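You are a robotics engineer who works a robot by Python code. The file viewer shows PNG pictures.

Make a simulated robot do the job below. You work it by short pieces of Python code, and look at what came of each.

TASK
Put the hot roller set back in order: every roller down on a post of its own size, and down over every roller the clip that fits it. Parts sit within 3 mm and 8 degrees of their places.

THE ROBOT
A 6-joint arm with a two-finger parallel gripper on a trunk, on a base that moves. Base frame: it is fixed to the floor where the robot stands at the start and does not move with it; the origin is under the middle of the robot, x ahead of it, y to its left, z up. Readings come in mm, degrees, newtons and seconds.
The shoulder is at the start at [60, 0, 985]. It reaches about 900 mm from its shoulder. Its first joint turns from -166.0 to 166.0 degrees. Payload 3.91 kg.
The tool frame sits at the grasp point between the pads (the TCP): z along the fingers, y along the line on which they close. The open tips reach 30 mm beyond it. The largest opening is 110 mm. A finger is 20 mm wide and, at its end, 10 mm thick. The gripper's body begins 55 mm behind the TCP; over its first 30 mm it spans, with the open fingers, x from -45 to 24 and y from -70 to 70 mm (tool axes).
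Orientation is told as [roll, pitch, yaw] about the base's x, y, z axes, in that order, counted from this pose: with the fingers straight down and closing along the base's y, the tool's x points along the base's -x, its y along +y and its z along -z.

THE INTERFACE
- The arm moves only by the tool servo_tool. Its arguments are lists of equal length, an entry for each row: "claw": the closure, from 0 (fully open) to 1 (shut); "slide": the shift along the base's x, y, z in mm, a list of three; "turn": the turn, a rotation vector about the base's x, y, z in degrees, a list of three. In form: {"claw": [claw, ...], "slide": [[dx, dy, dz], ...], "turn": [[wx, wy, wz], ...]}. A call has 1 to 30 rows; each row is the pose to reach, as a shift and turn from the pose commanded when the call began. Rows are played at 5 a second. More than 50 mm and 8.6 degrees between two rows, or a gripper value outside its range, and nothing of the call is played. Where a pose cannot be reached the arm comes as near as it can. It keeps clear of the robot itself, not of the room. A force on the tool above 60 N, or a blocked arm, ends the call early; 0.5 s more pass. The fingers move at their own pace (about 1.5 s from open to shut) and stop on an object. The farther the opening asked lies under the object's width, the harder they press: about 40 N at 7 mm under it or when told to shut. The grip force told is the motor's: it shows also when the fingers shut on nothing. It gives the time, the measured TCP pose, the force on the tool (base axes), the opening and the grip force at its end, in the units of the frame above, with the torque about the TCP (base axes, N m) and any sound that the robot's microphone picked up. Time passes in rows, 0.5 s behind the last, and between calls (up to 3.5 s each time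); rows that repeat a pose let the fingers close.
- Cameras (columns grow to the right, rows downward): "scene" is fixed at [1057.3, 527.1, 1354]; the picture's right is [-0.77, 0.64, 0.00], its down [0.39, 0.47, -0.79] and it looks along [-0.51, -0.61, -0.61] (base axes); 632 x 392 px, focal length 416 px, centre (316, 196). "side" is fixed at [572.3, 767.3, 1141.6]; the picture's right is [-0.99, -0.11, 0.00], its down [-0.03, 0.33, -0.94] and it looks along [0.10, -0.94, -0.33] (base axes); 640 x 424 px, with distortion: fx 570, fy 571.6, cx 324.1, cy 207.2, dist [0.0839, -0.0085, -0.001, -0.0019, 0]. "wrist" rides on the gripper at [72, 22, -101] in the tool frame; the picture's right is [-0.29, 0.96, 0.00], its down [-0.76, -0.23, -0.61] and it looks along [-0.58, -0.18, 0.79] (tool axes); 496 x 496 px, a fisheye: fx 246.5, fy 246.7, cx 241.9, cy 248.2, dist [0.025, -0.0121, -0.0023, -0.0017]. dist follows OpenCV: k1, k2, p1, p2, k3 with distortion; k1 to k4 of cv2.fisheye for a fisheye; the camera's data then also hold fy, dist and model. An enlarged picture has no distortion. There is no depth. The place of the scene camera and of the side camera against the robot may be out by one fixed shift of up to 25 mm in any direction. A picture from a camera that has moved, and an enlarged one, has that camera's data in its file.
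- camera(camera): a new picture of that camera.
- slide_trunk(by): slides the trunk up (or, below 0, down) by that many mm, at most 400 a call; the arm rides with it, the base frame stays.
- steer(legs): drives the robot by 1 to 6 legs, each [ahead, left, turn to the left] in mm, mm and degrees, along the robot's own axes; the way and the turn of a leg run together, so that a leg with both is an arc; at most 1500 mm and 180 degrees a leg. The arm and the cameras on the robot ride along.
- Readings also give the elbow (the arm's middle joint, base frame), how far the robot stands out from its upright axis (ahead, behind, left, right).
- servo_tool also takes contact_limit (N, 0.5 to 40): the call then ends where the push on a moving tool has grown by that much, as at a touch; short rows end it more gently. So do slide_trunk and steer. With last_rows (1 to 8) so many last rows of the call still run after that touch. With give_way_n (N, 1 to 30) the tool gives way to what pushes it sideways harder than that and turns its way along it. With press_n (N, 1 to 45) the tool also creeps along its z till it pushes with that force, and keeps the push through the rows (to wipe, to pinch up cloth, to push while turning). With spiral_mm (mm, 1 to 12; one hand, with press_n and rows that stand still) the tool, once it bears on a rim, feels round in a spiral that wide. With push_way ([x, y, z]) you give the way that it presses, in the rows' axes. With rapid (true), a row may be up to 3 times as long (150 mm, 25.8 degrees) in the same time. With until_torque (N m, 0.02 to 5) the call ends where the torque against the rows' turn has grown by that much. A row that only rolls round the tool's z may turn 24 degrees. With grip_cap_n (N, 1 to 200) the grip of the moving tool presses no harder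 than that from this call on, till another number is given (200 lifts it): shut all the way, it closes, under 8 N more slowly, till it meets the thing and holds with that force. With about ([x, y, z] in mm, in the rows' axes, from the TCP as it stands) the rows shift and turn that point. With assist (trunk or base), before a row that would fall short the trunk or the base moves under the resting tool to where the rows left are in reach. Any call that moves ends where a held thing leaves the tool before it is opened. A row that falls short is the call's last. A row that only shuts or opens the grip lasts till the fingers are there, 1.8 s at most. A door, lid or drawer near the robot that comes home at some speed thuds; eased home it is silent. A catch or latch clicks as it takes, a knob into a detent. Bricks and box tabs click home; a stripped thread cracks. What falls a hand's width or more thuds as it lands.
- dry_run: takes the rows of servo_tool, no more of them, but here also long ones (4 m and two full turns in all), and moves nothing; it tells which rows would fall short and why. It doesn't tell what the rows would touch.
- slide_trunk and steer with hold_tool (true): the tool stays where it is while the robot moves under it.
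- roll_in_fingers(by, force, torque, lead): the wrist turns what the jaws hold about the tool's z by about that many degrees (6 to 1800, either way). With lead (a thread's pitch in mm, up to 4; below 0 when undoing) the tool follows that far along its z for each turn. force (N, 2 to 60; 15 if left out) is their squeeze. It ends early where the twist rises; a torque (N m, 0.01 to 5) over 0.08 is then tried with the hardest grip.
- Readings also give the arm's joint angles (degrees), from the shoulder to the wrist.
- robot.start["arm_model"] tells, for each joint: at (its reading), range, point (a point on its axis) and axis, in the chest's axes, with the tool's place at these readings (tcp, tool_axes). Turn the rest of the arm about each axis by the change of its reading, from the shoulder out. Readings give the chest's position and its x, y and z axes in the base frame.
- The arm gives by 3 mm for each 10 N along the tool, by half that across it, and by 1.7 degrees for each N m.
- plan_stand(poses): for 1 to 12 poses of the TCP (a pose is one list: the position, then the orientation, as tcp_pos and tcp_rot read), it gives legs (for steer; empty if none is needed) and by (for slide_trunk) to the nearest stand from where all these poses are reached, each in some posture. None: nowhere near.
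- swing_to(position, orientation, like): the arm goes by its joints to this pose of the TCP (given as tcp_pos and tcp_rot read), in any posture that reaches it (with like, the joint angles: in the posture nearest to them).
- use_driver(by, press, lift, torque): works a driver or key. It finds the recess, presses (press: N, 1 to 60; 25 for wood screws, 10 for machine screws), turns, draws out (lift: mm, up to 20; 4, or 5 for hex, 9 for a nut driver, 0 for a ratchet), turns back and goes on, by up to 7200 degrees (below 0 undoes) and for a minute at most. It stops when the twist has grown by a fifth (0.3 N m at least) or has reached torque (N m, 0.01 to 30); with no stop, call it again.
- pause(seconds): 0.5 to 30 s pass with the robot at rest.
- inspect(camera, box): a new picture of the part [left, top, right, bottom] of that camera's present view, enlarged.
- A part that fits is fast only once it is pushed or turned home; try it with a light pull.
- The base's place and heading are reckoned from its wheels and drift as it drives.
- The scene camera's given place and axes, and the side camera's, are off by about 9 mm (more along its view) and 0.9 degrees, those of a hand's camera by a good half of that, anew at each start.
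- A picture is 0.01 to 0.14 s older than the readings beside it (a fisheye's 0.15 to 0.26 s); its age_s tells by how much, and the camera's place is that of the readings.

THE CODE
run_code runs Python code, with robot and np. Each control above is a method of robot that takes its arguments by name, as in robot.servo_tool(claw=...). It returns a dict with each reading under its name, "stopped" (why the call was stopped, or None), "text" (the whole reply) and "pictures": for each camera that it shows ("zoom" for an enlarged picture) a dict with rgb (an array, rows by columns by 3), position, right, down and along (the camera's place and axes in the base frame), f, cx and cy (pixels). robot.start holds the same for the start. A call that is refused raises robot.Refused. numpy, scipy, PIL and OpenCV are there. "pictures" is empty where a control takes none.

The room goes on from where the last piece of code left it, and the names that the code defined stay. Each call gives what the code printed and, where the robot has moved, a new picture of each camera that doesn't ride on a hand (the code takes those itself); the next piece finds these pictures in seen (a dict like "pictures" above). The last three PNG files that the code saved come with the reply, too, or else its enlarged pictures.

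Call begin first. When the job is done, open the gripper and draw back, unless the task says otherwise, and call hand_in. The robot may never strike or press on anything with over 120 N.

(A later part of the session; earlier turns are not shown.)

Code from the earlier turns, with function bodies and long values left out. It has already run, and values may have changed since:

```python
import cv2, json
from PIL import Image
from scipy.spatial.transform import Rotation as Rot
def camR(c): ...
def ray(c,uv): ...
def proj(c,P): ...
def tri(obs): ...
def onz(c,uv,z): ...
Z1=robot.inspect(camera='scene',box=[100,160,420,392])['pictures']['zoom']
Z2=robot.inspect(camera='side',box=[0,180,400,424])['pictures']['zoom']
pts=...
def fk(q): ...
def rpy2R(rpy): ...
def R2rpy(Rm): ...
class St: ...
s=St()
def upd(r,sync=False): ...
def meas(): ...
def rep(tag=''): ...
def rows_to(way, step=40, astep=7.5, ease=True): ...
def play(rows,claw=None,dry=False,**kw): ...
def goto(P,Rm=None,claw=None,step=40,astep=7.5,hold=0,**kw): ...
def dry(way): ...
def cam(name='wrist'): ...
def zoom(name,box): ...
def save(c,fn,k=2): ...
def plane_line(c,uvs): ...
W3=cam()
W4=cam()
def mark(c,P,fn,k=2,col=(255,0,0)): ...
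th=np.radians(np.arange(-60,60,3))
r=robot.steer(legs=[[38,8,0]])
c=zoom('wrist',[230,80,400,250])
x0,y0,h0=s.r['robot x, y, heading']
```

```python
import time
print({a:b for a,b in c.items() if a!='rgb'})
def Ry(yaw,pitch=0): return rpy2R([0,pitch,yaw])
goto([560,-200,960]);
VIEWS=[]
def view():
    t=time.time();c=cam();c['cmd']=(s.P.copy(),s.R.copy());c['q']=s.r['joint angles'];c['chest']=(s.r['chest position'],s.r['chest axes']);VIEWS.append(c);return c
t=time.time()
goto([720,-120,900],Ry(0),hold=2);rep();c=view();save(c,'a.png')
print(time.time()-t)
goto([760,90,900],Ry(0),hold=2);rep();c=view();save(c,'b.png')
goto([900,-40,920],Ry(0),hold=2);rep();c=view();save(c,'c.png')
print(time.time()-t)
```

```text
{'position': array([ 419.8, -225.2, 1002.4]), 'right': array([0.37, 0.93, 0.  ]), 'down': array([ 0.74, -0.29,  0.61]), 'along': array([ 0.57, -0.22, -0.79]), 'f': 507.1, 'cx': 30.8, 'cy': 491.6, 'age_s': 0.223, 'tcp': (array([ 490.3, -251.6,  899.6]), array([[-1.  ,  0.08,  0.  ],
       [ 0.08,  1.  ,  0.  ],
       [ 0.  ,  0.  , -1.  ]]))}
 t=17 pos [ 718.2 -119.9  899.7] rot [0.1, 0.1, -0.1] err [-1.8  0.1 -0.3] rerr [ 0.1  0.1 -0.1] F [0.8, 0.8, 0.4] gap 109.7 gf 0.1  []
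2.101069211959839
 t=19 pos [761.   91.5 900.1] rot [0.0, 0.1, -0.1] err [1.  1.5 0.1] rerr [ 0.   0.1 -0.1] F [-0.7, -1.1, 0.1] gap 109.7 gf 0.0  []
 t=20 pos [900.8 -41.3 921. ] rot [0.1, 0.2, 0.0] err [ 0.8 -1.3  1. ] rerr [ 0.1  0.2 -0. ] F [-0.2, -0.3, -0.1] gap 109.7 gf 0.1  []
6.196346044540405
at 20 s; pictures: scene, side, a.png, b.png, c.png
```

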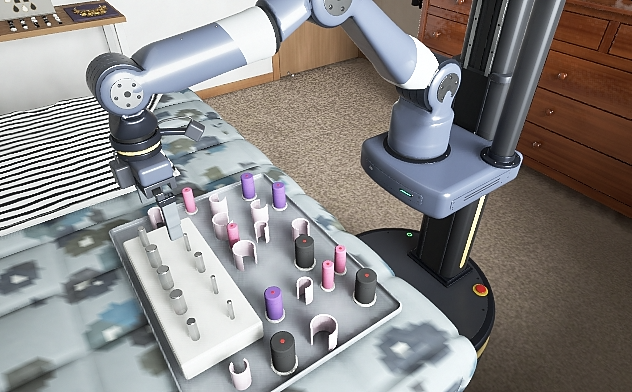

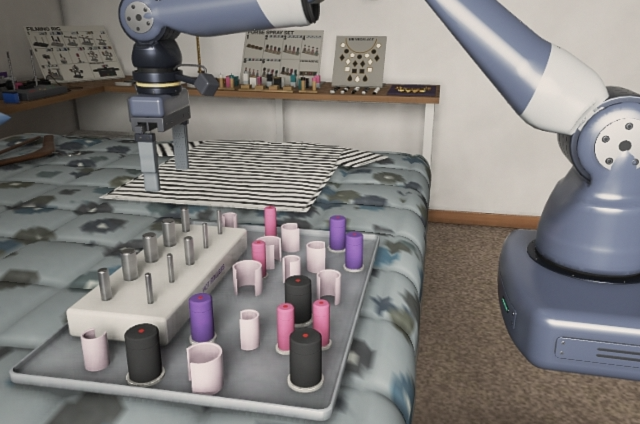

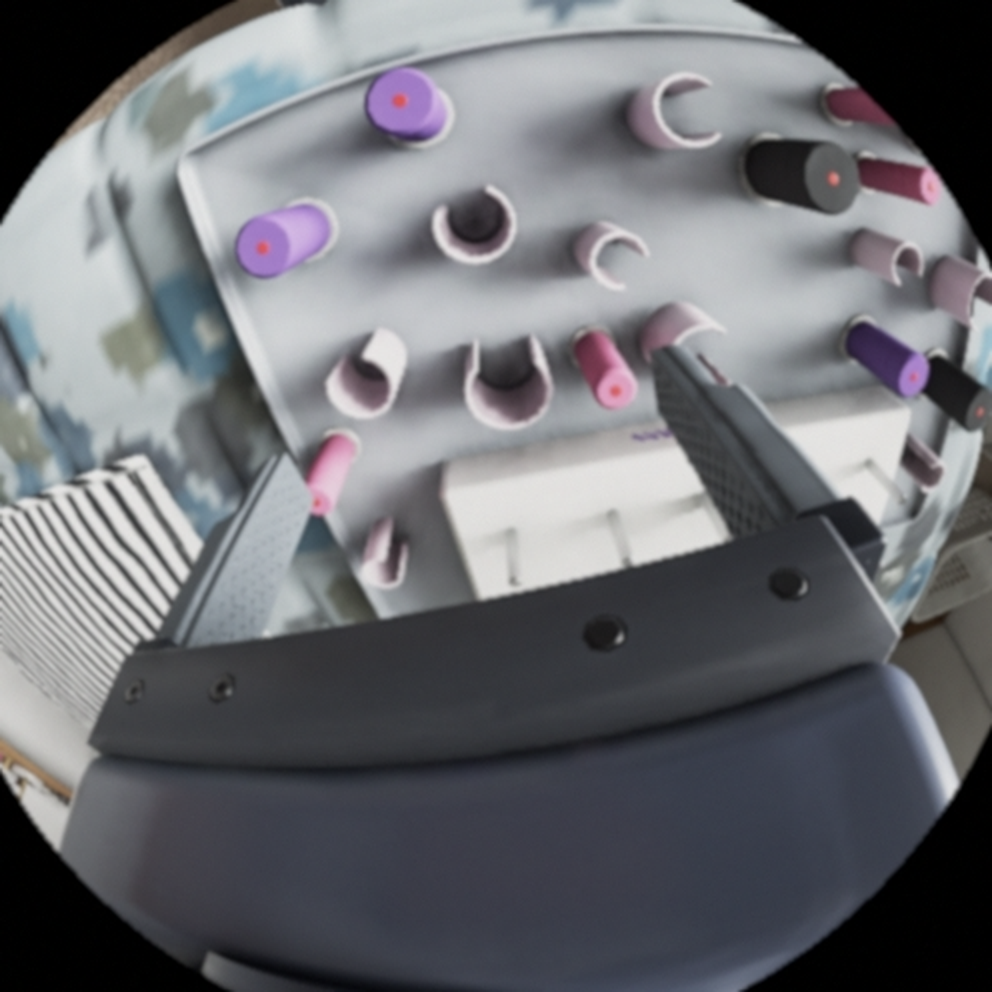

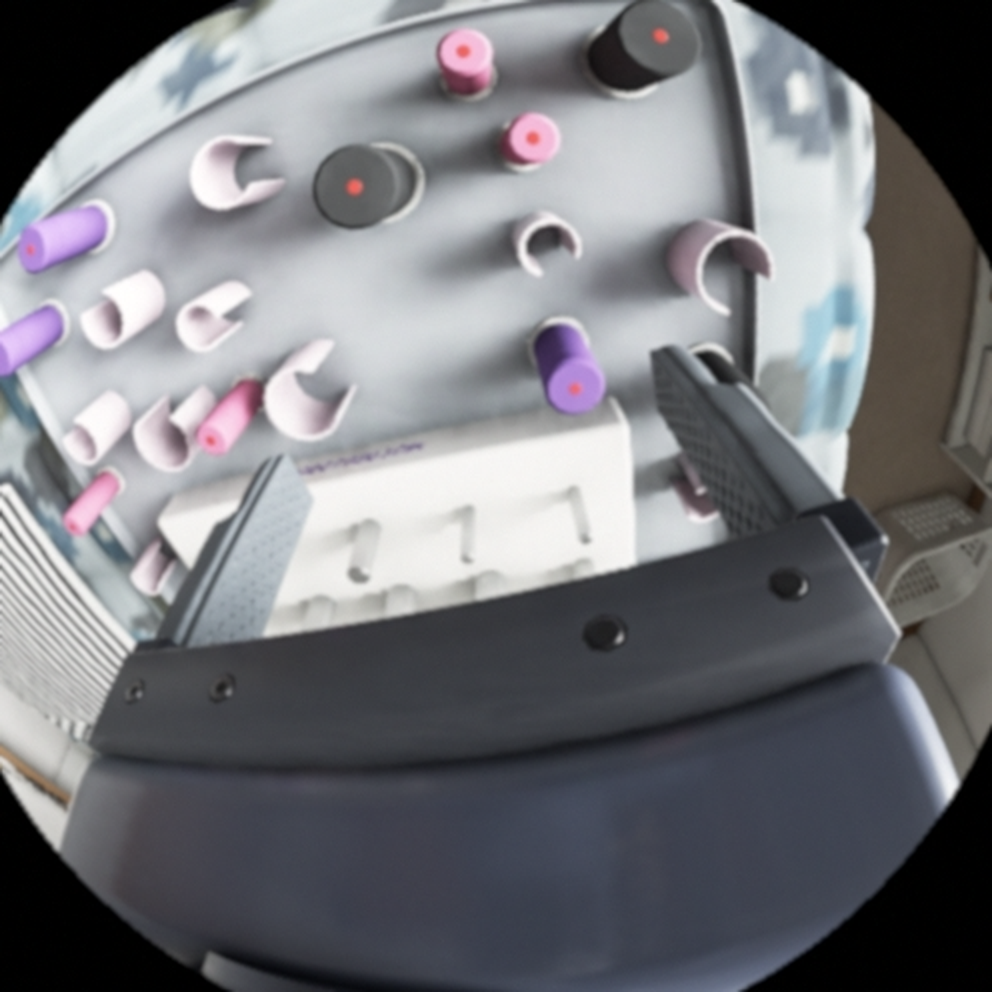

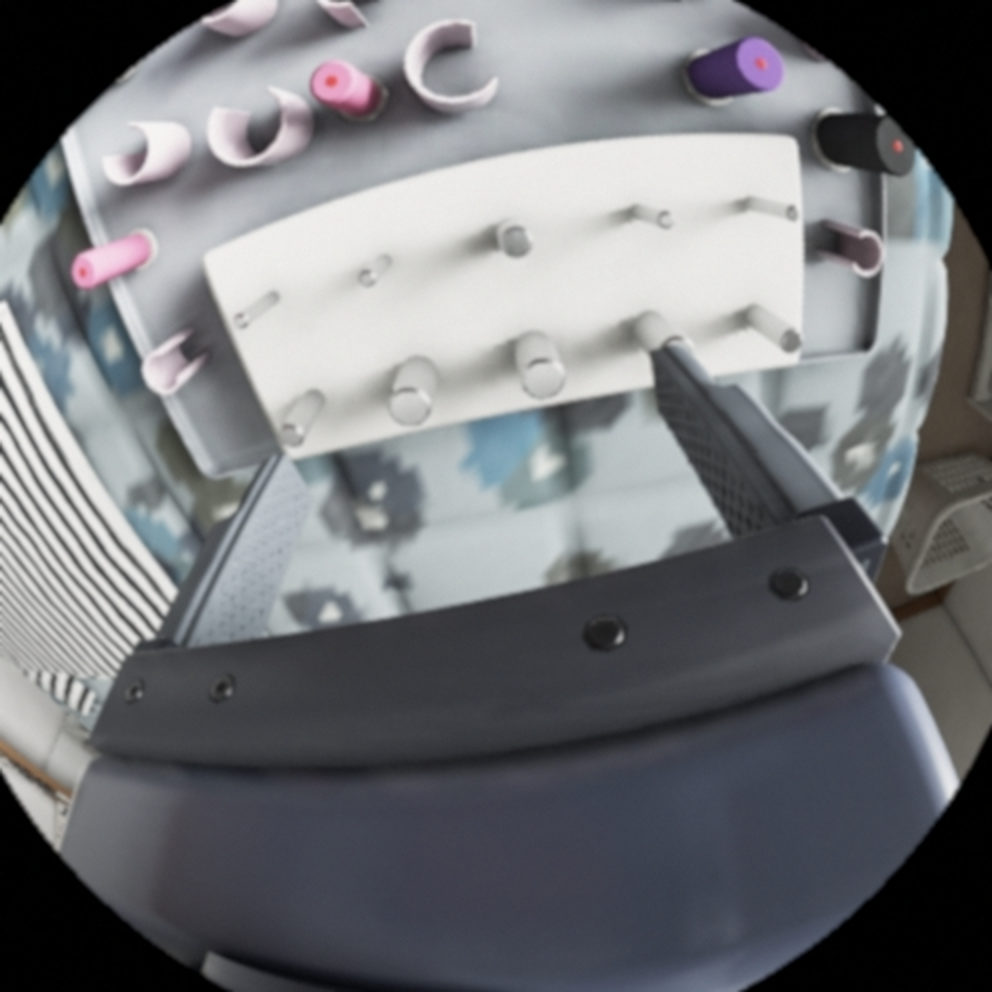

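```python
plan=[([860,-180,900],Ry(0)),([860,140,900],Ry(0)),([760,0,960],Ry(0)),([700,60,880],Ry(0)),([700,-60,880],Ry(0)),
([720,120,900],Ry(45)),([720,100,900],Ry(90)),([740,-60,900],Ry(90)),([720,-120,920],Ry(135)),([680,0,920],Ry(135)),([760,-60,900],Ry(45)),
([760,-60,900],Ry(-45)),([720,-120,900],Ry(-90)),([740,80,900],Ry(-90)),([700,60,920],Ry(-135)),([760,60,900],Ry(-45)),
([800,60,900],Ry(0,-15)),([800,-120,900],Ry(0,-15)),([740,-120,900],Ry(0,20)),([760,100,900],Ry(0,20)),([760,0,920],rpy2R([20,0,0])),([760,0,920],rpy2R([-20,0,0])),([760,0,920],Ry(0))]
print(dry(plan[:8]))
for P,Rm in plan:
    t=dry([(P,Rm)])
    if 'every row' not in t: print('skip',P,t); continue
    goto(P,Rm,hold=2);rep();view()
    if s.r['stopped']: break
print(len(VIEWS))
```

```text
every row is in reach
 t=22 pos [ 859.3 -183.1  900.1] rot [0.1, 0.1, 0.0] err [-0.7 -3.1  0.1] rerr [ 0.1  0.1 -0. ] F [-0.5, 0.7, -0.1] gap 109.7 gf 0.0  []
 t=24 pos [861.1 142.2 901. ] rot [0.0, 0.1, -0.1] err [1.1 2.2 1. ] rerr [ 0.   0.1 -0.1] F [-0.1, 0.2, 0.4] gap 109.7 gf 0.0  []
 t=26 pos [760.7  -0.3 962.3] rot [0.1, 0.1, 0.0] err [ 0.7 -0.3  2.3] rerr [ 0.1  0.1 -0. ] F [-0.4, 0.4, 1.5] gap 109.7 gf 0.0  []
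 t=26 pos [700.7  60.7 882.2] rot [0.0, 0.1, -0.1] err [0.7 0.7 2.2] rerr [ 0.   0.1 -0.1] F [-1.2, -0.2, 0.2] gap 109.7 gf 0.1  []
 t=28 pos [701.9 -61.3 881. ] rot [0.2, 0.1, 0.0] err [ 1.9 -1.3  1. ] rerr [ 0.2  0.1 -0. ] F [0.2, 0.0, -1.2] gap 109.7 gf 0.1  []
 t=30 pos [719.5 119.3 900.5] rot [-0.1, 0.0, 44.9] err [-0.5 -0.7  0.5] rerr [-0.07 -0.07 -0.1 ] F [-0.2, 0.6, -0.8] gap 109.7 gf 0.0  []
 t=31 pos [721.8  98.2 902.7] rot [0.1, 0.2, 90.1] err [ 1.8 -1.8  2.7] rerr [-0.2  0.1  0.1] F [0.7, -0.5, 0.3] gap 109.7 gf 0.1  []
 t=33 pos [739.5 -60.5 900.8] rot [0.1, 0.1, 89.9] err [-0.5 -0.5  0.8] rerr [-0.1  0.1 -0.1] F [-0.1, -0.8, 0.2] gap 109.7 gf 0.0  []
 t=35 pos [ 720.5 -119.9  920. ] rot [-0.2, -0.1, 135.0] err [0.5 0.1 0. ] rerr [ 0.21 -0.07 -0.  ] F [0.3, 0.3, -0.1] gap 109.7 gf 0.1  []
 t=36 pos [679.7  -1.8 919.9] rot [-0.1, 0.0, 134.9] err [-0.3 -1.8 -0.1] rerr [ 0.07 -0.07 -0.1 ] F [-0.3, 0.3, -0.8] gap 109.7 gf 0.0  []
 t=40 pos [759.5 -61.3 901.7] rot [-0.1, -0.1, 45.0] err [-0.5 -1.3  1.7] rerr [ 0.   -0.14 -0.  ] F [-0.6, 0.4, 0.3] gap 109.7 gf 0.1  []
 t=43 pos [761.7 -60.5 901.1] rot [-0.1, 0.2, -44.8] err [ 1.7 -0.5  1.1] rerr [0.07 0.21 0.2 ] F [-0.2, 0.9, 0.7] gap 109.7 gf 0.1  []
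 t=44 pos [ 720.2 -120.   899.2] rot [-0.2, 0.0, -89.8] err [ 0.2  0.  -0.8] rerr [-0.   0.2  0.2] F [1.0, 0.5, 0.5] gap 109.7 gf 0.0  []
 t=46 pos [742.7  79.7 901.5] rot [-0.3, -0.2, -89.7] err [ 2.7 -0.3  1.5] rerr [-0.2  0.3  0.3] F [0.6, -0.2, 0.0] gap 109.7 gf 0.0  []
 t=48 pos [700.   58.8 919.9] rot [-0.2, -0.1, -134.9] err [ 0.  -1.2 -0.1] rerr [0.07 0.21 0.1 ] F [0.0, 0.5, 0.4] gap 109.7 gf 0.0  []
 t=51 pos [759.5  59.3 900.6] rot [0.1, 0.1, -44.9] err [-0.5 -0.7  0.6] rerr [0.14 0.   0.1 ] F [-0.2, 0.4, -0.3] gap 109.7 gf 0.1  []
 t=53 pos [799.9  60.  900.9] rot [-0.3, -14.9, 0.2] err [-0.1  0.   0.9] rerr [-0.29  0.1   0.12] F [0.1, -0.3, 0.4] gap 109.7 gf 0.0  []
 t=54 pos [ 800.5 -121.7  900.5] rot [-0.2, -14.9, 0.1] err [ 0.5 -1.7  0.5] rerr [-0.19  0.1   0.05] F [-0.7, 0.2, 0.4] gap 109.7 gf 0.1  []
 t=56 pos [ 740.5 -118.8  901.2] rot [-0.1, 19.9, 0.1] err [0.5 1.2 1.2] rerr [-0.09 -0.1   0.13] F [-0.3, 0.3, 0.2] gap 109.7 gf 0.2  []
 t=58 pos [761.6  99.5 901.1] rot [-0.2, 19.8, 0.1] err [ 1.6 -0.5  1.1] rerr [-0.19 -0.2   0.17] F [-0.6, -0.5, 0.1] gap 109.7 gf 0.1  []
 t=59 pos [762.   -0.8 920.7] rot [19.9, -0.1, 0.2] err [ 2.  -0.8  0.7] rerr [-0.1 -0.1  0.2] F [-0.6, 0.1, 0.3] gap 109.7 gf 0.0  []
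 t=61 pos [761.6   0.1 922. ] rot [-20.1, 0.0, 0.2] err [1.6 0.1 2. ] rerr [-0.1 -0.   0.2] F [-0.3, -0.1, -0.2] gap 109.7 gf 0.0  []
 t=62 pos [759.3  -0.6 920.7] rot [0.0, 0.0, 0.1] err [-0.7 -0.6  0.7] rerr [-0.  -0.   0.1] F [0.8, 0.2, -0.7] gap 109.7 gf 0.2  []
26
at 62 s; pictures: scene, side
```

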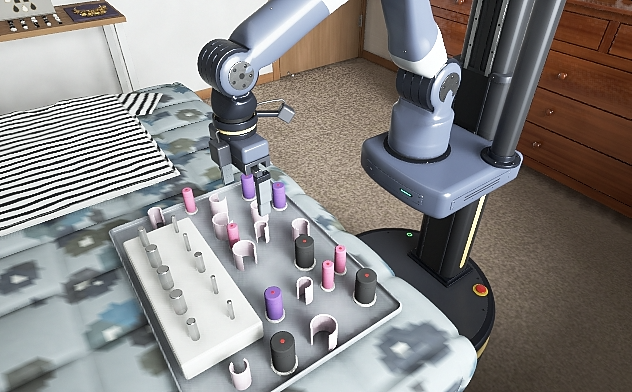

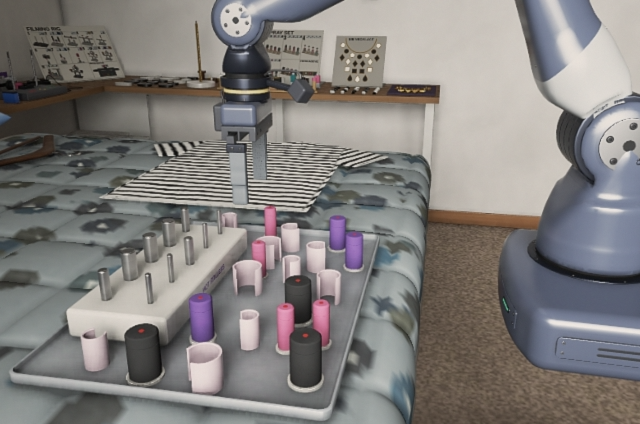

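```python
from scipy import ndimage as ndi
from scipy.optimize import least_squares
def dots(c):
    im=c['rgb'].astype(float); R_,G_,B_=im[...,0],im[...,1],im[...,2]
    f=(R_-B_)-0.0*(R_-G_)
    g=ndi.gaussian_filter(f,1.0)-ndi.gaussian_filter(f,3.5)
    mx=(g==ndi.maximum_filter(g,7))&(g>8)&(R_-G_>40)
    out=[]
    for v,u in zip(*np.nonzero(mx)):
        if min(u,v)<6 or max(u,v)>489: continue
        w=f[v-5:v+6,u-5:u+6]; yy,xx=np.mgrid[-5:6,-5:6]
        bg=np.median(w[(np.hypot(xx,yy)>3.8)]); pk=w[4:7,4:7].max()
        ww=np.clip(w-(bg+0.45*(pk-bg)),0,None)*(np.hypot(xx,yy)<=4.6)
        if ww.sum()<=0: continue
        out.append((u+(ww*xx).sum()/ww.sum(),v+(ww*yy).sum()/ww.sum(),g[v,u]))
    return np.array(out).reshape(-1,3)
names=['K1','K2','K3','V1','V2','V3','P1','P2','P3','P4']
X0=np.array([tri([(Z1,pts[k][0]),(Z2,pts[k][1])])[0] for k in names])
for c in VIEWS: c['dots']=dots(c)
for i in (0,1,2):
    c=VIEWS[i];print(c['dots']);print(proj(c,X0))
# nominal mount
c=VIEWS[0];P,Rm=c['tcp'];print((c['position']-P)@Rm,Rm.T@camR(c))
print(np.mean([(c['position']-c['tcp'][0])@c['tcp'][1] for c in VIEWS],0),np.std([(c['position']-c['tcp'][0])@c['tcp'][1] for c in VIEWS],0))
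```

```text
[[430.25  49.94   8.55]
 [199.52  49.88  88.09]
 [440.62  58.31  12.3 ]
 [458.37  86.62   9.95]
 [416.04  89.01  49.18]
 [465.    93.34  17.79]
 [456.94  95.13   9.5 ]
 [131.04 123.54  83.02]
 [299.82 170.87  12.43]
 [456.55 188.2   36.95]
 [296.5  187.34   8.97]
 [307.49 195.07  42.68]
 [167.34 220.64  13.98]
 [155.98 237.57  15.5 ]
 [158.38 250.95  35.2 ]]
[[476.81 212.93]
 [482.7   78.34]
 [398.   100.47]
 [440.48 195.66]
 [126.45 137.93]
 [186.2   69.23]
 [148.5  251.98]
 [287.74 203.28]
 [452.17 103.09]
 [438.11  63.73]]
[[329.66  17.49  73.3 ]
 [224.24  20.27   8.86]
 [231.3   25.18  60.83]
 [223.6   34.7    9.96]
 [239.71  39.69  14.05]
 [260.05  60.35  10.93]
 [253.85  70.9    8.49]
 [266.08  68.64  59.41]
 [258.14  77.69   9.05]
 [265.48  79.09   9.87]
 [176.67  93.06  74.04]
 [ 14.84 124.47  52.16]
 [122.3  193.93  13.58]
 [287.18 193.93  79.81]
 [112.05 200.99  10.81]
 [123.35 204.43  13.39]
 [104.97 219.87  42.67]
 [ 51.99 239.43  16.42]
 [ 38.13 251.91  11.18]
 [ 35.93 262.96  34.06]]
[[356.07 218.77]
 [320.47  34.84]
 [171.56 108.68]
 [274.81 202.29]
 [  4.   183.22]
 [ 19.04 133.02]
 [ 38.02 261.98]
 [104.16 224.04]
 [256.36  85.79]
 [222.98  44.59]]
[[379.95  31.28  68.33]
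 [165.28  40.13  54.5 ]
 [184.88  43.92  10.8 ]
 [159.73  46.04   8.74]
 [168.62  50.6   10.55]
 [173.57  51.25  10.01]
 [178.68  51.24   9.56]
 [448.24  72.68  47.08]
 [ 69.15 120.36  10.95]
 [ 69.38 129.38  12.01]
 [ 41.01 135.68  37.24]
 [ 57.06 135.76  10.86]]
[[435.94  84.84]
 [381.35 -53.6 ]
 [265.99 -47.32]
 [365.26  46.02]
 [ 32.6   41.75]
 [ 76.8  -17.17]
 [ 43.33 146.52]
 [156.19  60.49]
 [342.03 -45.6 ]
 [311.79 -69.66]]
[  69.62   20.66 -103.74] [[-0.29 -0.76 -0.58]
 [ 0.96 -0.23 -0.18]
 [-0.   -0.61  0.79]]
[  71.6    21.61 -101.96] [1.06 0.85 0.88]
at 62 s; pictures: none, as the robot has not moved
```

```python
tc0=np.array([71.6,21.6,-102.0]); Rc0=Rot.from_matrix(np.array([c['tcp'][1].T@camR(c) for c in VIEWS])).mean().as_matrix()
X=X0.copy()
seed={'V3':(0,(199.52,49.88)),'V2':(0,(131.04,123.54)),'K3':(1,(176.67,93.06)),'P2':(0,(307.49,195.07)),'P1':(0,(158.38,250.95)),'V1':(1,(287.18,193.93)),'K2':(1,(329.66,17.49)),'P4':(1,(231.3,25.18)),'P3':(1,(266.08,68.64)),'K1':(2,(448.24,72.68))}
print(tri([(VIEWS[0],(307.49,195.07)),(VIEWS[1],(104.97,219.87)),(VIEWS[2],(165.28,40.13))]))
z0=tri([(VIEWS[0],(307.49,195.07)),(VIEWS[1],(104.97,219.87)),(VIEWS[2],(165.28,40.13))])[0][2]
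for k,(i,uv) in seed.items(): X[names.index(k)]=onz(VIEWS[i],uv,z0)
print(X)
def mk(c,P,Rm,tc,Rc):
    d=dict(c); d['position']=P+Rm@tc; M=Rm@Rc; d['right'],d['down'],d['along']=M[:,0],M[:,1],M[:,2]; return d
def match(X,tc,Rc,tol,poses=None):
    obs=[]
    for i,c in enumerate(VIEWS):
        P,Rm=c['cmd'] if poses is None else poses[i]
        uv=proj(mk(c,P,Rm,tc,Rc),X); D=c['dots'];D=D[D[:,2]>28]
        for j in range(len(X)):
            if not len(D): continue
            e=np.linalg.norm(D[:,:2]-uv[j],axis=1);k=e.argmin()
            if e[k]<tol and np.hypot(D[k,0]-242,D[k,1]-248)<272: obs.append((i,j,D[k,0],D[k,1]))
    return obs
def ba(obs,X,tc,Rc,key='cmd',free=None):
    n=len(VIEWS)
    def unpack(x):
        return x[:3],Rc@Rot.from_rotvec(x[3:6]*.01).as_matrix(),x[6:6+X.size].reshape(-1,3),x[6+X.size:].reshape(-1,6)
    def poses(dp): return [(VIEWS[i][key][0]+dp[i,:3],Rot.from_rotvec(np.radians(dp[i,3:])).as_matrix()@VIEWS[i][key][1]) if free else VIEWS[i][key] for i in range(n)]
    O=np.array(obs)
    def f(x):
        t,Rr,XX,dp=unpack(x);out=[];ps=poses(dp)
        for i in range(n):
            o=O[O[:,0]==i]
            if len(o): out.append(((proj(mk(VIEWS[i],*ps[i],t,Rr),XX[o[:,1].astype(int)])-o[:,2:])/0.25).ravel())
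        if free: out.append((dp/np.array([free[0]]*3+[free[1]]*3)).ravel())
        return np.concatenate(out)
    x=np.r_[tc,0,0,0,X.ravel(),np.zeros(6*n if free else 0)]
    r=least_squares(f,x,loss='soft_l1',f_scale=2.)
    t,Rr,XX,dp=unpack(r.x);e=r.fun[:2*len(O)]*.25
    print(key,free,'n',len(O),'rms',np.sqrt((e**2).mean()),'med',np.median(abs(e)),'tc',t,'drot',np.degrees(Rot.from_matrix(Rc0.T@Rr).as_rotvec()))
    return t,Rr,XX,dp,e
tc,Rc=tc0,Rc0
for tol in (12,6,3):
    obs=match(X,tc,Rc,tol);tc,Rc,X,_,e=ba(obs,X,tc,Rc)
print(X)
ba(obs,X,tc,Rc,'tcp');
t_,R_,X_,dp,e=ba(obs,X,tc,Rc,'cmd',(1.0,0.15));print(X_);print(np.c_[dp,[c['tcp'][0]-c['cmd'][0] for c in VIEWS]])
```

```text
(array([762.3 , -67.61, 790.09]), [1.1841564089393704, 1.01401306225801, 0.4527248703236214])
[[ 837.64  209.99  790.09]
 [ 644.67  200.45  790.09]
 [ 676.72   61.26  790.09]
 [ 795.91  126.09  790.09]
 [ 643.8  -199.43  790.09]
 [ 607.71 -121.14  790.09]
 [ 779.77 -238.56  790.09]
 [ 761.08  -67.19  790.09]
 [ 680.36  136.22  790.09]
 [ 636.15  121.17  790.09]]
cmd None n 141 rms 0.8854222247530416 med 0.5077983984429153 tc [ 66.56  25.35 -97.72] drot [0.01 0.31 0.31]
cmd None n 163 rms 0.9394811904693833 med 0.5359104401335628 tc [ 65.81  25.66 -97.86] drot [0.1  0.24 0.26]
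cmd None n 161 rms 0.9064762189121821 med 0.4988616467104521 tc [ 65.71  25.58 -97.95] drot [0.13 0.27 0.22]
[[ 842.39  216.99  784.81]
 [ 648.37  206.44  782.5 ]
 [ 680.95   66.93  784.01]
 [ 800.3   131.27  784.47]
 [ 649.69 -193.78  783.51]
 [ 613.76 -115.81  783.64]
 [ 784.35 -233.04  784.09]
 [ 767.08  -61.6   784.6 ]
 [ 684.7   141.59  783.53]
 [ 640.29  126.47  783.94]]
tcp None n 161 rms 0.8549103940774675 med 0.47012771867673564 tc [ 65.87  25.46 -95.09] drot [0.04 0.17 0.43]
cmd (1.0, 0.15) n 161 rms 0.09107919691504815 med 0.05848276814654696 tc [ 66.17  25.77 -96.15] drot [-0.05  0.22  0.24]
[[ 842.11  216.48  783.84]
 [ 649.57  205.09  783.27]
 [ 681.35   66.54  783.56]
 [ 800.16  130.66  783.7 ]
 [ 650.18 -192.56  783.6 ]
 [ 614.56 -115.09  783.52]
 [ 784.05 -231.99  784.09]
 [ 767.02  -61.65  783.76]
 [ 685.15  140.98  783.43]
 [ 641.02  126.07  783.37]]
[[ 0.11 -0.25 -0.8   0.07  0.   -0.23 -1.8   0.1  -0.3 ]
 [-0.65  1.41  0.38 -0.04  0.04 -0.2   1.    1.5   0.1 ]
 [-1.75 -0.01 -0.18  0.17  0.06 -0.13  0.8  -1.3   1.  ]
 [-0.79 -1.22 -0.33 -0.08  0.02 -0.07 -0.7  -3.1   0.1 ]
 [-0.47  1.43 -0.43  0.13 -0.   -0.18  1.1   2.2   1.  ]
 [-0.51  0.53  1.49  0.24 -0.01 -0.13  0.7  -0.3   2.3 ]
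 [ 1.17 -0.63  1.2  -0.12 -0.02 -0.17  0.7   0.7   2.2 ]
 [ 1.18 -0.63  0.1   0.3  -0.   -0.18  1.9  -1.3   1.  ]
 [-0.23 -0.57  0.35 -0.17  0.04 -0.01 -0.5  -0.7   0.5 ]
 [ 0.69 -0.46  0.75 -0.19  0.07 -0.06  1.8  -1.8   2.7 ]
 [-0.4   0.8   0.14  0.04  0.01 -0.05 -0.5  -0.5   0.8 ]
 [ 0.03  0.33 -0.3   0.1  -0.02  0.04  0.5   0.1   0.  ]
 [-0.42 -0.86 -0.62 -0.05 -0.01 -0.1  -0.3  -1.8  -0.1 ]
 [ 0.3  -0.35  0.56  0.03 -0.07 -0.05 -0.5  -1.3   1.7 ]
 [ 0.11 -0.31 -0.59  0.01  0.07  0.33  1.7  -0.5   1.1 ]
 [-0.64  0.49 -0.8   0.02  0.05  0.26  0.2   0.   -0.8 ]
 [ 2.28 -1.15  0.09 -0.14 -0.06  0.3   2.7  -0.3   1.5 ]
 [-0.76  0.99 -0.38  0.02  0.04  0.09  0.   -1.2  -0.1 ]
 [-0.31  0.45 -0.08  0.    0.03 -0.05 -0.5  -0.7   0.6 ]
 [-0.35 -0.47  0.37 -0.12  0.02  0.03 -0.1   0.    0.9 ]
 [ 0.49 -1.32 -0.37 -0.06 -0.02  0.18  0.5  -1.7   0.5 ]
 [ 0.31  1.01  0.02 -0.01 -0.07  0.06  0.5   1.2   1.2 ]
 [ 0.76  0.39 -0.62 -0.17 -0.11  0.07  1.6  -0.5   1.1 ]
 [ 1.11  0.95  0.4  -0.08  0.03  0.13  2.   -0.8   0.7 ]
 [-0.36 -0.03  0.08  0.2  -0.01  0.13  1.6   0.1   2.  ]
 [-0.23 -0.31 -0.07 -0.12 -0.04  0.2  -0.7  -0.6   0.7 ]]
at 62 s; pictures: none, as the robot has not moved
```

```python
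tc,Rc,X=t_,R_,X_
for i,c in enumerate(VIEWS):
    c['pose']=(c['cmd'][0]+dp[i,:3],Rot.from_rotvec(np.radians(dp[i,3:])).as_matrix()@c['cmd'][1])
LM={k:X[i].copy() for i,k in enumerate(names)}
def locate(c,tol=5,prior=(1.0,0.2),verbose=True):
    P0,Ra=c['cmd']; P0=0.5*(P0+c['tcp'][0]); D=dots(c);D=D[D[:,2]>28]
    ks=list(LM);XX=np.array([LM[k] for k in ks]); uv=proj(mk(c,P0,Ra,tc,Rc),XX); m=[]
    for j in range(len(XX)):
        if not len(D): break
        e=np.linalg.norm(D[:,:2]-uv[j],axis=1);k=e.argmin()
        if e[k]<tol and np.hypot(D[k,0]-242,D[k,1]-248)<272: m.append((j,k))
    def pose(x): return P0+x[:3],Rot.from_rotvec(np.radians(x[3:])).as_matrix()@Ra
    if not m: c['pose']=(P0,Ra); print('no dots'); return c
    j,k=np.array(m).T
    f=lambda x: np.r_[((proj(mk(c,*pose(x),tc,Rc),XX[j])-D[k,:2])/0.12).ravel(),x[:3]/prior[0],x[3:]/prior[1]]
    r=least_squares(f,np.zeros(6),loss='soft_l1',f_scale=2.)
    c['pose']=pose(r.x)
    if verbose: print('locate',[ks[a] for a in j],'d',c['pose'][0]-c['cmd'][0],r.x[3:],'rms %.2f'%(np.sqrt((r.fun[:-6]**2).mean())*.12))
    return c
def C(c): return mk(c,*c['pose'],tc,Rc)
def look():
    c=cam();c['cmd']=(s.P.copy(),s.R.copy());return locate(c)
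def zat(c,P,half=45):
    u,v=proj(C(c),P)[0]; u=np.clip(u,half,496-half);v=np.clip(v,half,496-half)
    z=zoom('wrist',[u-half,v-half,u+half,v+half]); z['pose']=c['pose']; z['rel']=camR(c).T@camR(z); return z
goto([900,-30,880],Ry(0),hold=2);rep()
c=look();save(c,'a.png')
z=zat(c,[900,-25,780],90);print({a:b for a,b in z.items() if a!='rgb'});print({a:b for a,b in c.items() if a!='rgb'});save(z,'b.png')
z2=zat(c,[865,-90,790],45);save(z2,'c.png')
```

```text
t=63 pos [900.4 -31.5 878.9] rot [-0.1, 0.1, 0.1] err [ 0.4 -1.5 -1.1] rerr [-0.1  0.1  0.1] F [-0.1, -0.4, -0.3] gap 109.7 gf 0.1  []
locate ['V1', 'P1', 'P2'] d [-0.33 -1.05 -2.06] [-0.04 -0.06  0.1 ] rms 0.01
{'position': array([828.6, -11.3, 980.1]), 'right': array([ 0.29,  0.96, -0.  ]), 'down': array([ 0.76, -0.23,  0.61]), 'along': array([ 0.58, -0.18, -0.79]), 'f': 547.6, 'cx': 250.6, 'cy': 463.5, 'age_s': 0.196, 'tcp': (array([900.4, -31.5, 878.9]), array([[-1., -0., -0.],
       [-0.,  1., -0.],
       [ 0., -0., -1.]])), 'pose': (array([899.67, -31.05, 877.94]), array([[-1., -0.,  0.],
       [-0.,  1., -0.],
       [-0., -0., -1.]])), 'rel': array([[ 1., -0.,  0.],
       [-0.,  1.,  0.],
       [ 0.,  0.,  1.]])}
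{'position': array([828.6, -11.3, 980.1]), 'right': array([ 0.29,  0.96, -0.  ]), 'down': array([ 0.76, -0.23,  0.61]), 'along': array([ 0.58, -0.18, -0.79]), 'f': 246.5, 'cx': 241.9, 'cy': 248.2, 'fy': 246.7, 'dist': array([ 0.03, -0.01, -0.  , -0.  ]), 'model': 'fisheye', 'age_s': 0.196, 'tcp': (array([900.4, -31.5, 878.9]), array([[-1., -0., -0.],
       [-0.,  1., -0.],
       [ 0., -0., -1.]])), 'cmd': (array([900., -30., 880.]), array([[-1., -0., -0.],
       [ 0.,  1.,  0.],
       [-0., -0., -1.]])), 'pose': (array([899.67, -31.05, 877.94]), array([[-1., -0.,  0.],
       [-0.,  1., -0.],
       [-0., -0., -1.]]))}
at 63 s; pictures: scene, side, a.png, b.png, c.png
```

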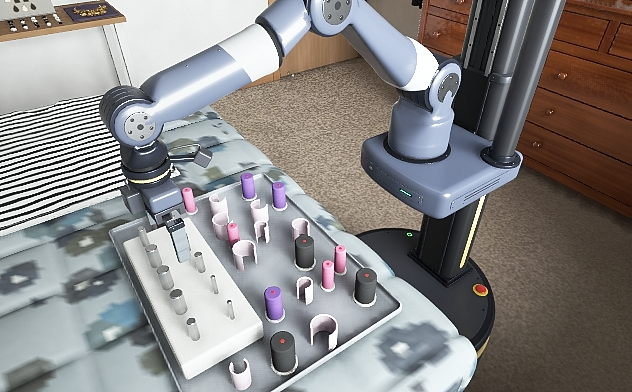

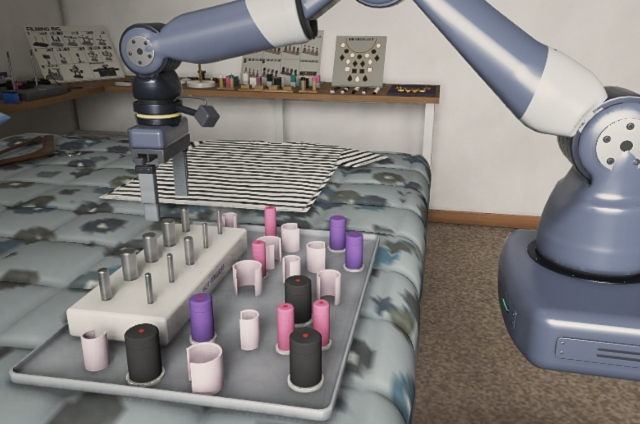

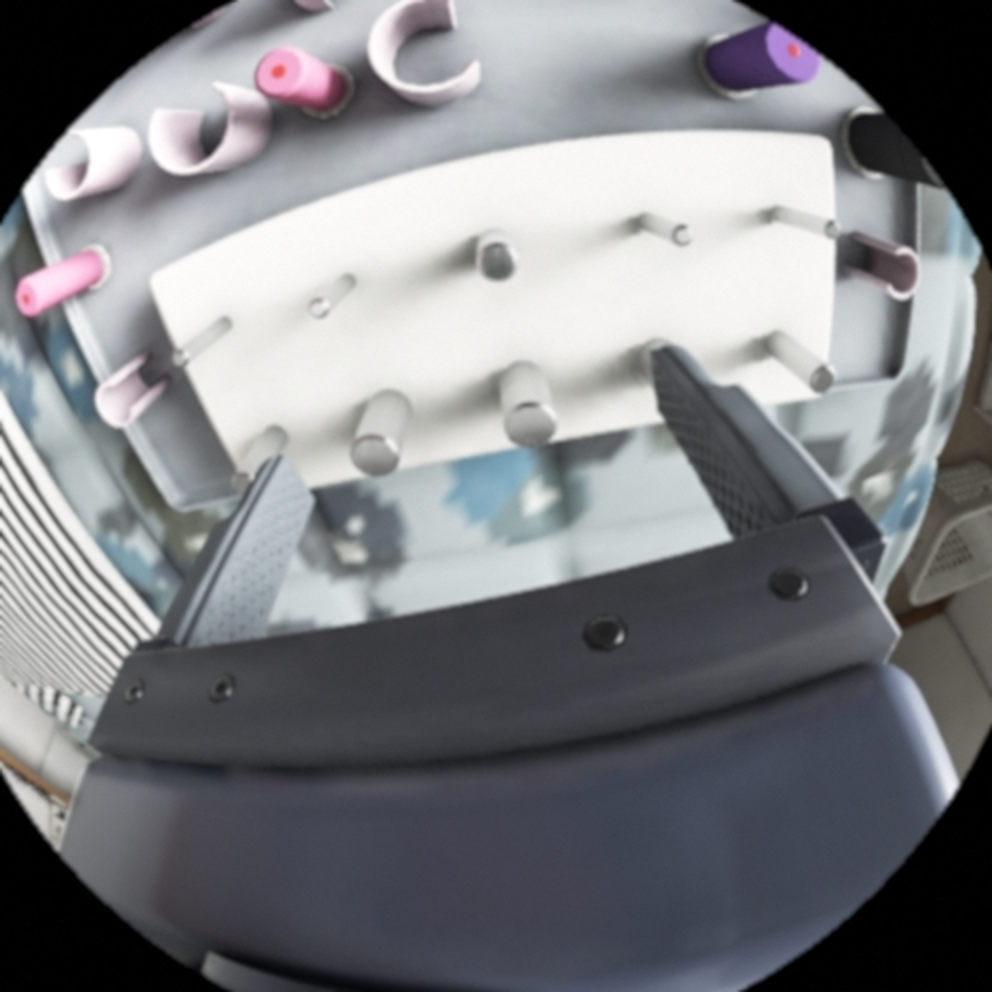

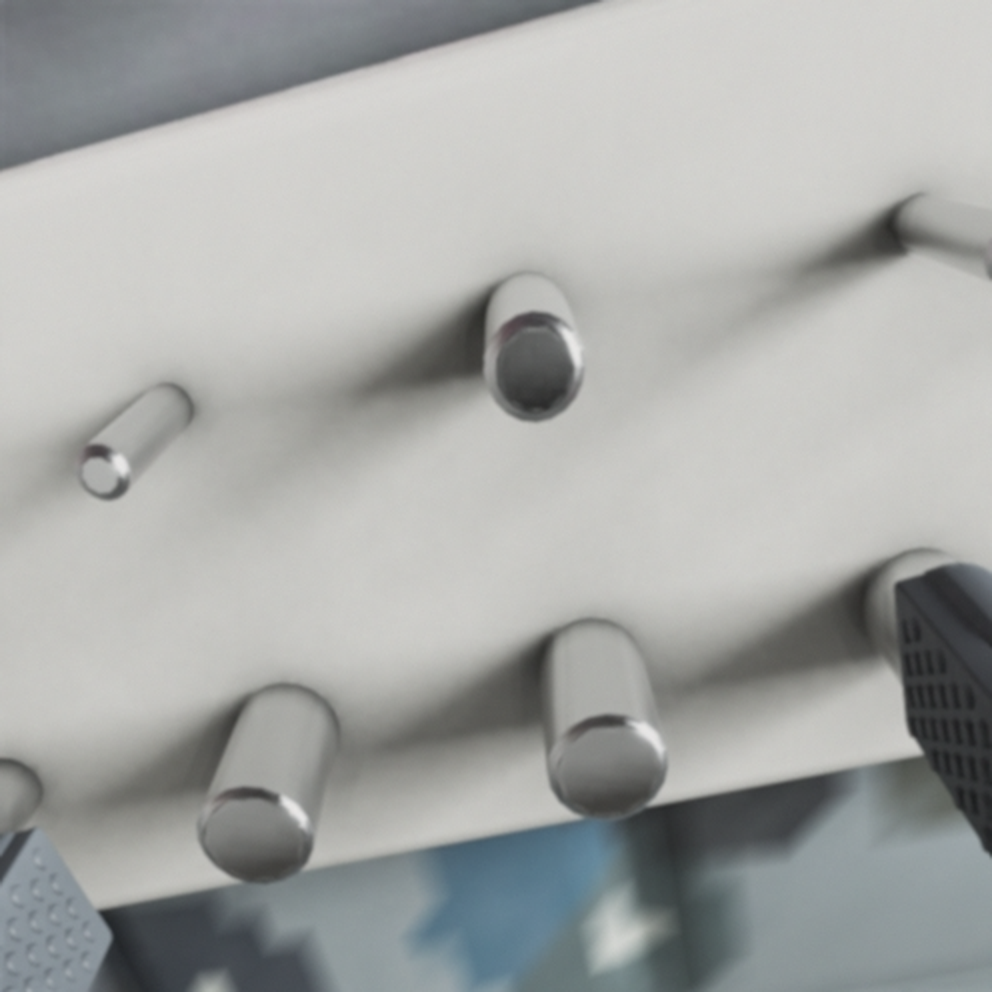

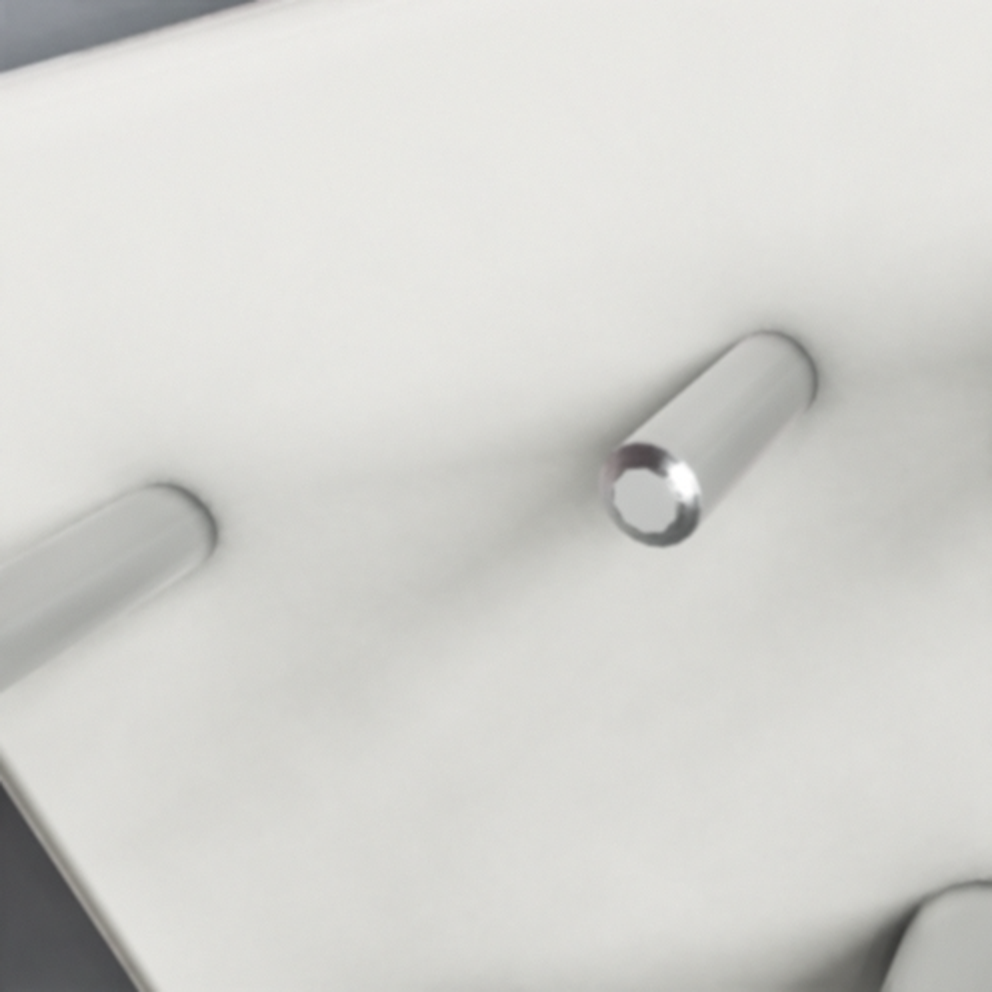

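```python
cA=c
uvs=[(180,355),(318,307),(498,261),(682,235),(832,229),(241,478),(377,454),(530,422),(690,393),(821,378)]
PO=np.array([onz(C(cA),np.array(u)/2-.25,806) for u in uvs]);PO[8]=(PO[7]+PO[9])/2;print(PO)
ZP=[]
def inimg(c,P,m=30):
    u,v=proj(C(c),P)[0]; return m<u<496-m and m<v<496-m and np.hypot(u-242,v-248)<265
def shoot(P,Rm,targets,half=50):
    goto(P,Rm,hold=2);c=look();out=[c]
    for T in targets:
        if inimg(c,T): out.append(zat(c,T,half))
    return out
T=[np.r_[p[:2],790] for p in PO]
for P,Rm,ids in [([880,-110,890],Ry(0),(0,1,2,5,6,7)),([880,70,890],Ry(0),(2,3,4,7,8,9)),([860,-10,930],Ry(0),range(10)),([900,60,890],Ry(-70),(1,2,3,4,6,7,8,9)),([880,-100,890],Ry(70),(0,1,2,3,5,6,7,8))]:
    t=dry([(P,Rm)])
    if 'every row' not in t: print('skip',P,t); continue
    ZP.append(shoot(P,Rm,[T[i] for i in ids]))
def sheet(ims,fn,n=4,sz=330):
    ims=[cv2.resize(i['rgb'] if isinstance(i,dict) else i,(sz,sz),interpolation=cv2.INTER_AREA) for i in ims]
    while len(ims)%n: ims.append(np.zeros_like(ims[0]))
    Image.fromarray(np.vstack([np.hstack(ims[i:i+n]) for i in range(0,len(ims),n)])).save(fn)
sheet([z[0] for z in ZP],'a.png',3,496)
sheet(ZP[2][1:]+ZP[3][1:7],'b.png')
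```

```text
[[ 853.12 -137.48  806.  ]
 [ 858.94  -73.63  806.  ]
 [ 864.11   -8.99  806.  ]
 [ 869.45   54.94  806.  ]
 [ 874.37  119.25  806.  ]
 [ 914.84 -143.47  806.  ]
 [ 923.18  -77.46  806.  ]
 [ 927.32  -14.32  806.  ]
 [ 932.78   49.56  806.  ]
 [ 938.24  113.45  806.  ]]
locate ['P1', 'P2'] d [-1.43 -0.36 -2.41] [ 0.19 -0.01  0.13] rms 0.02
locate ['K1', 'V1', 'P2'] d [ 0.23  1.44 -1.23] [-0.27  0.07  0.14] rms 0.04
locate ['K1', 'V1', 'P1', 'P2'] d [-1.52  0.86  0.72] [0.11 0.01 0.12] rms 0.06
locate ['K3', 'V1', 'P3'] d [0.54 0.08 1.22] [-0.05  0.07  0.01] rms 0.03
locate ['K3', 'P2'] d [-0.81  0.11 -0.37] [-0.09 -0.05  0.05] rms 0.01
at 74 s; pictures: scene, side, a.png, b.png
```

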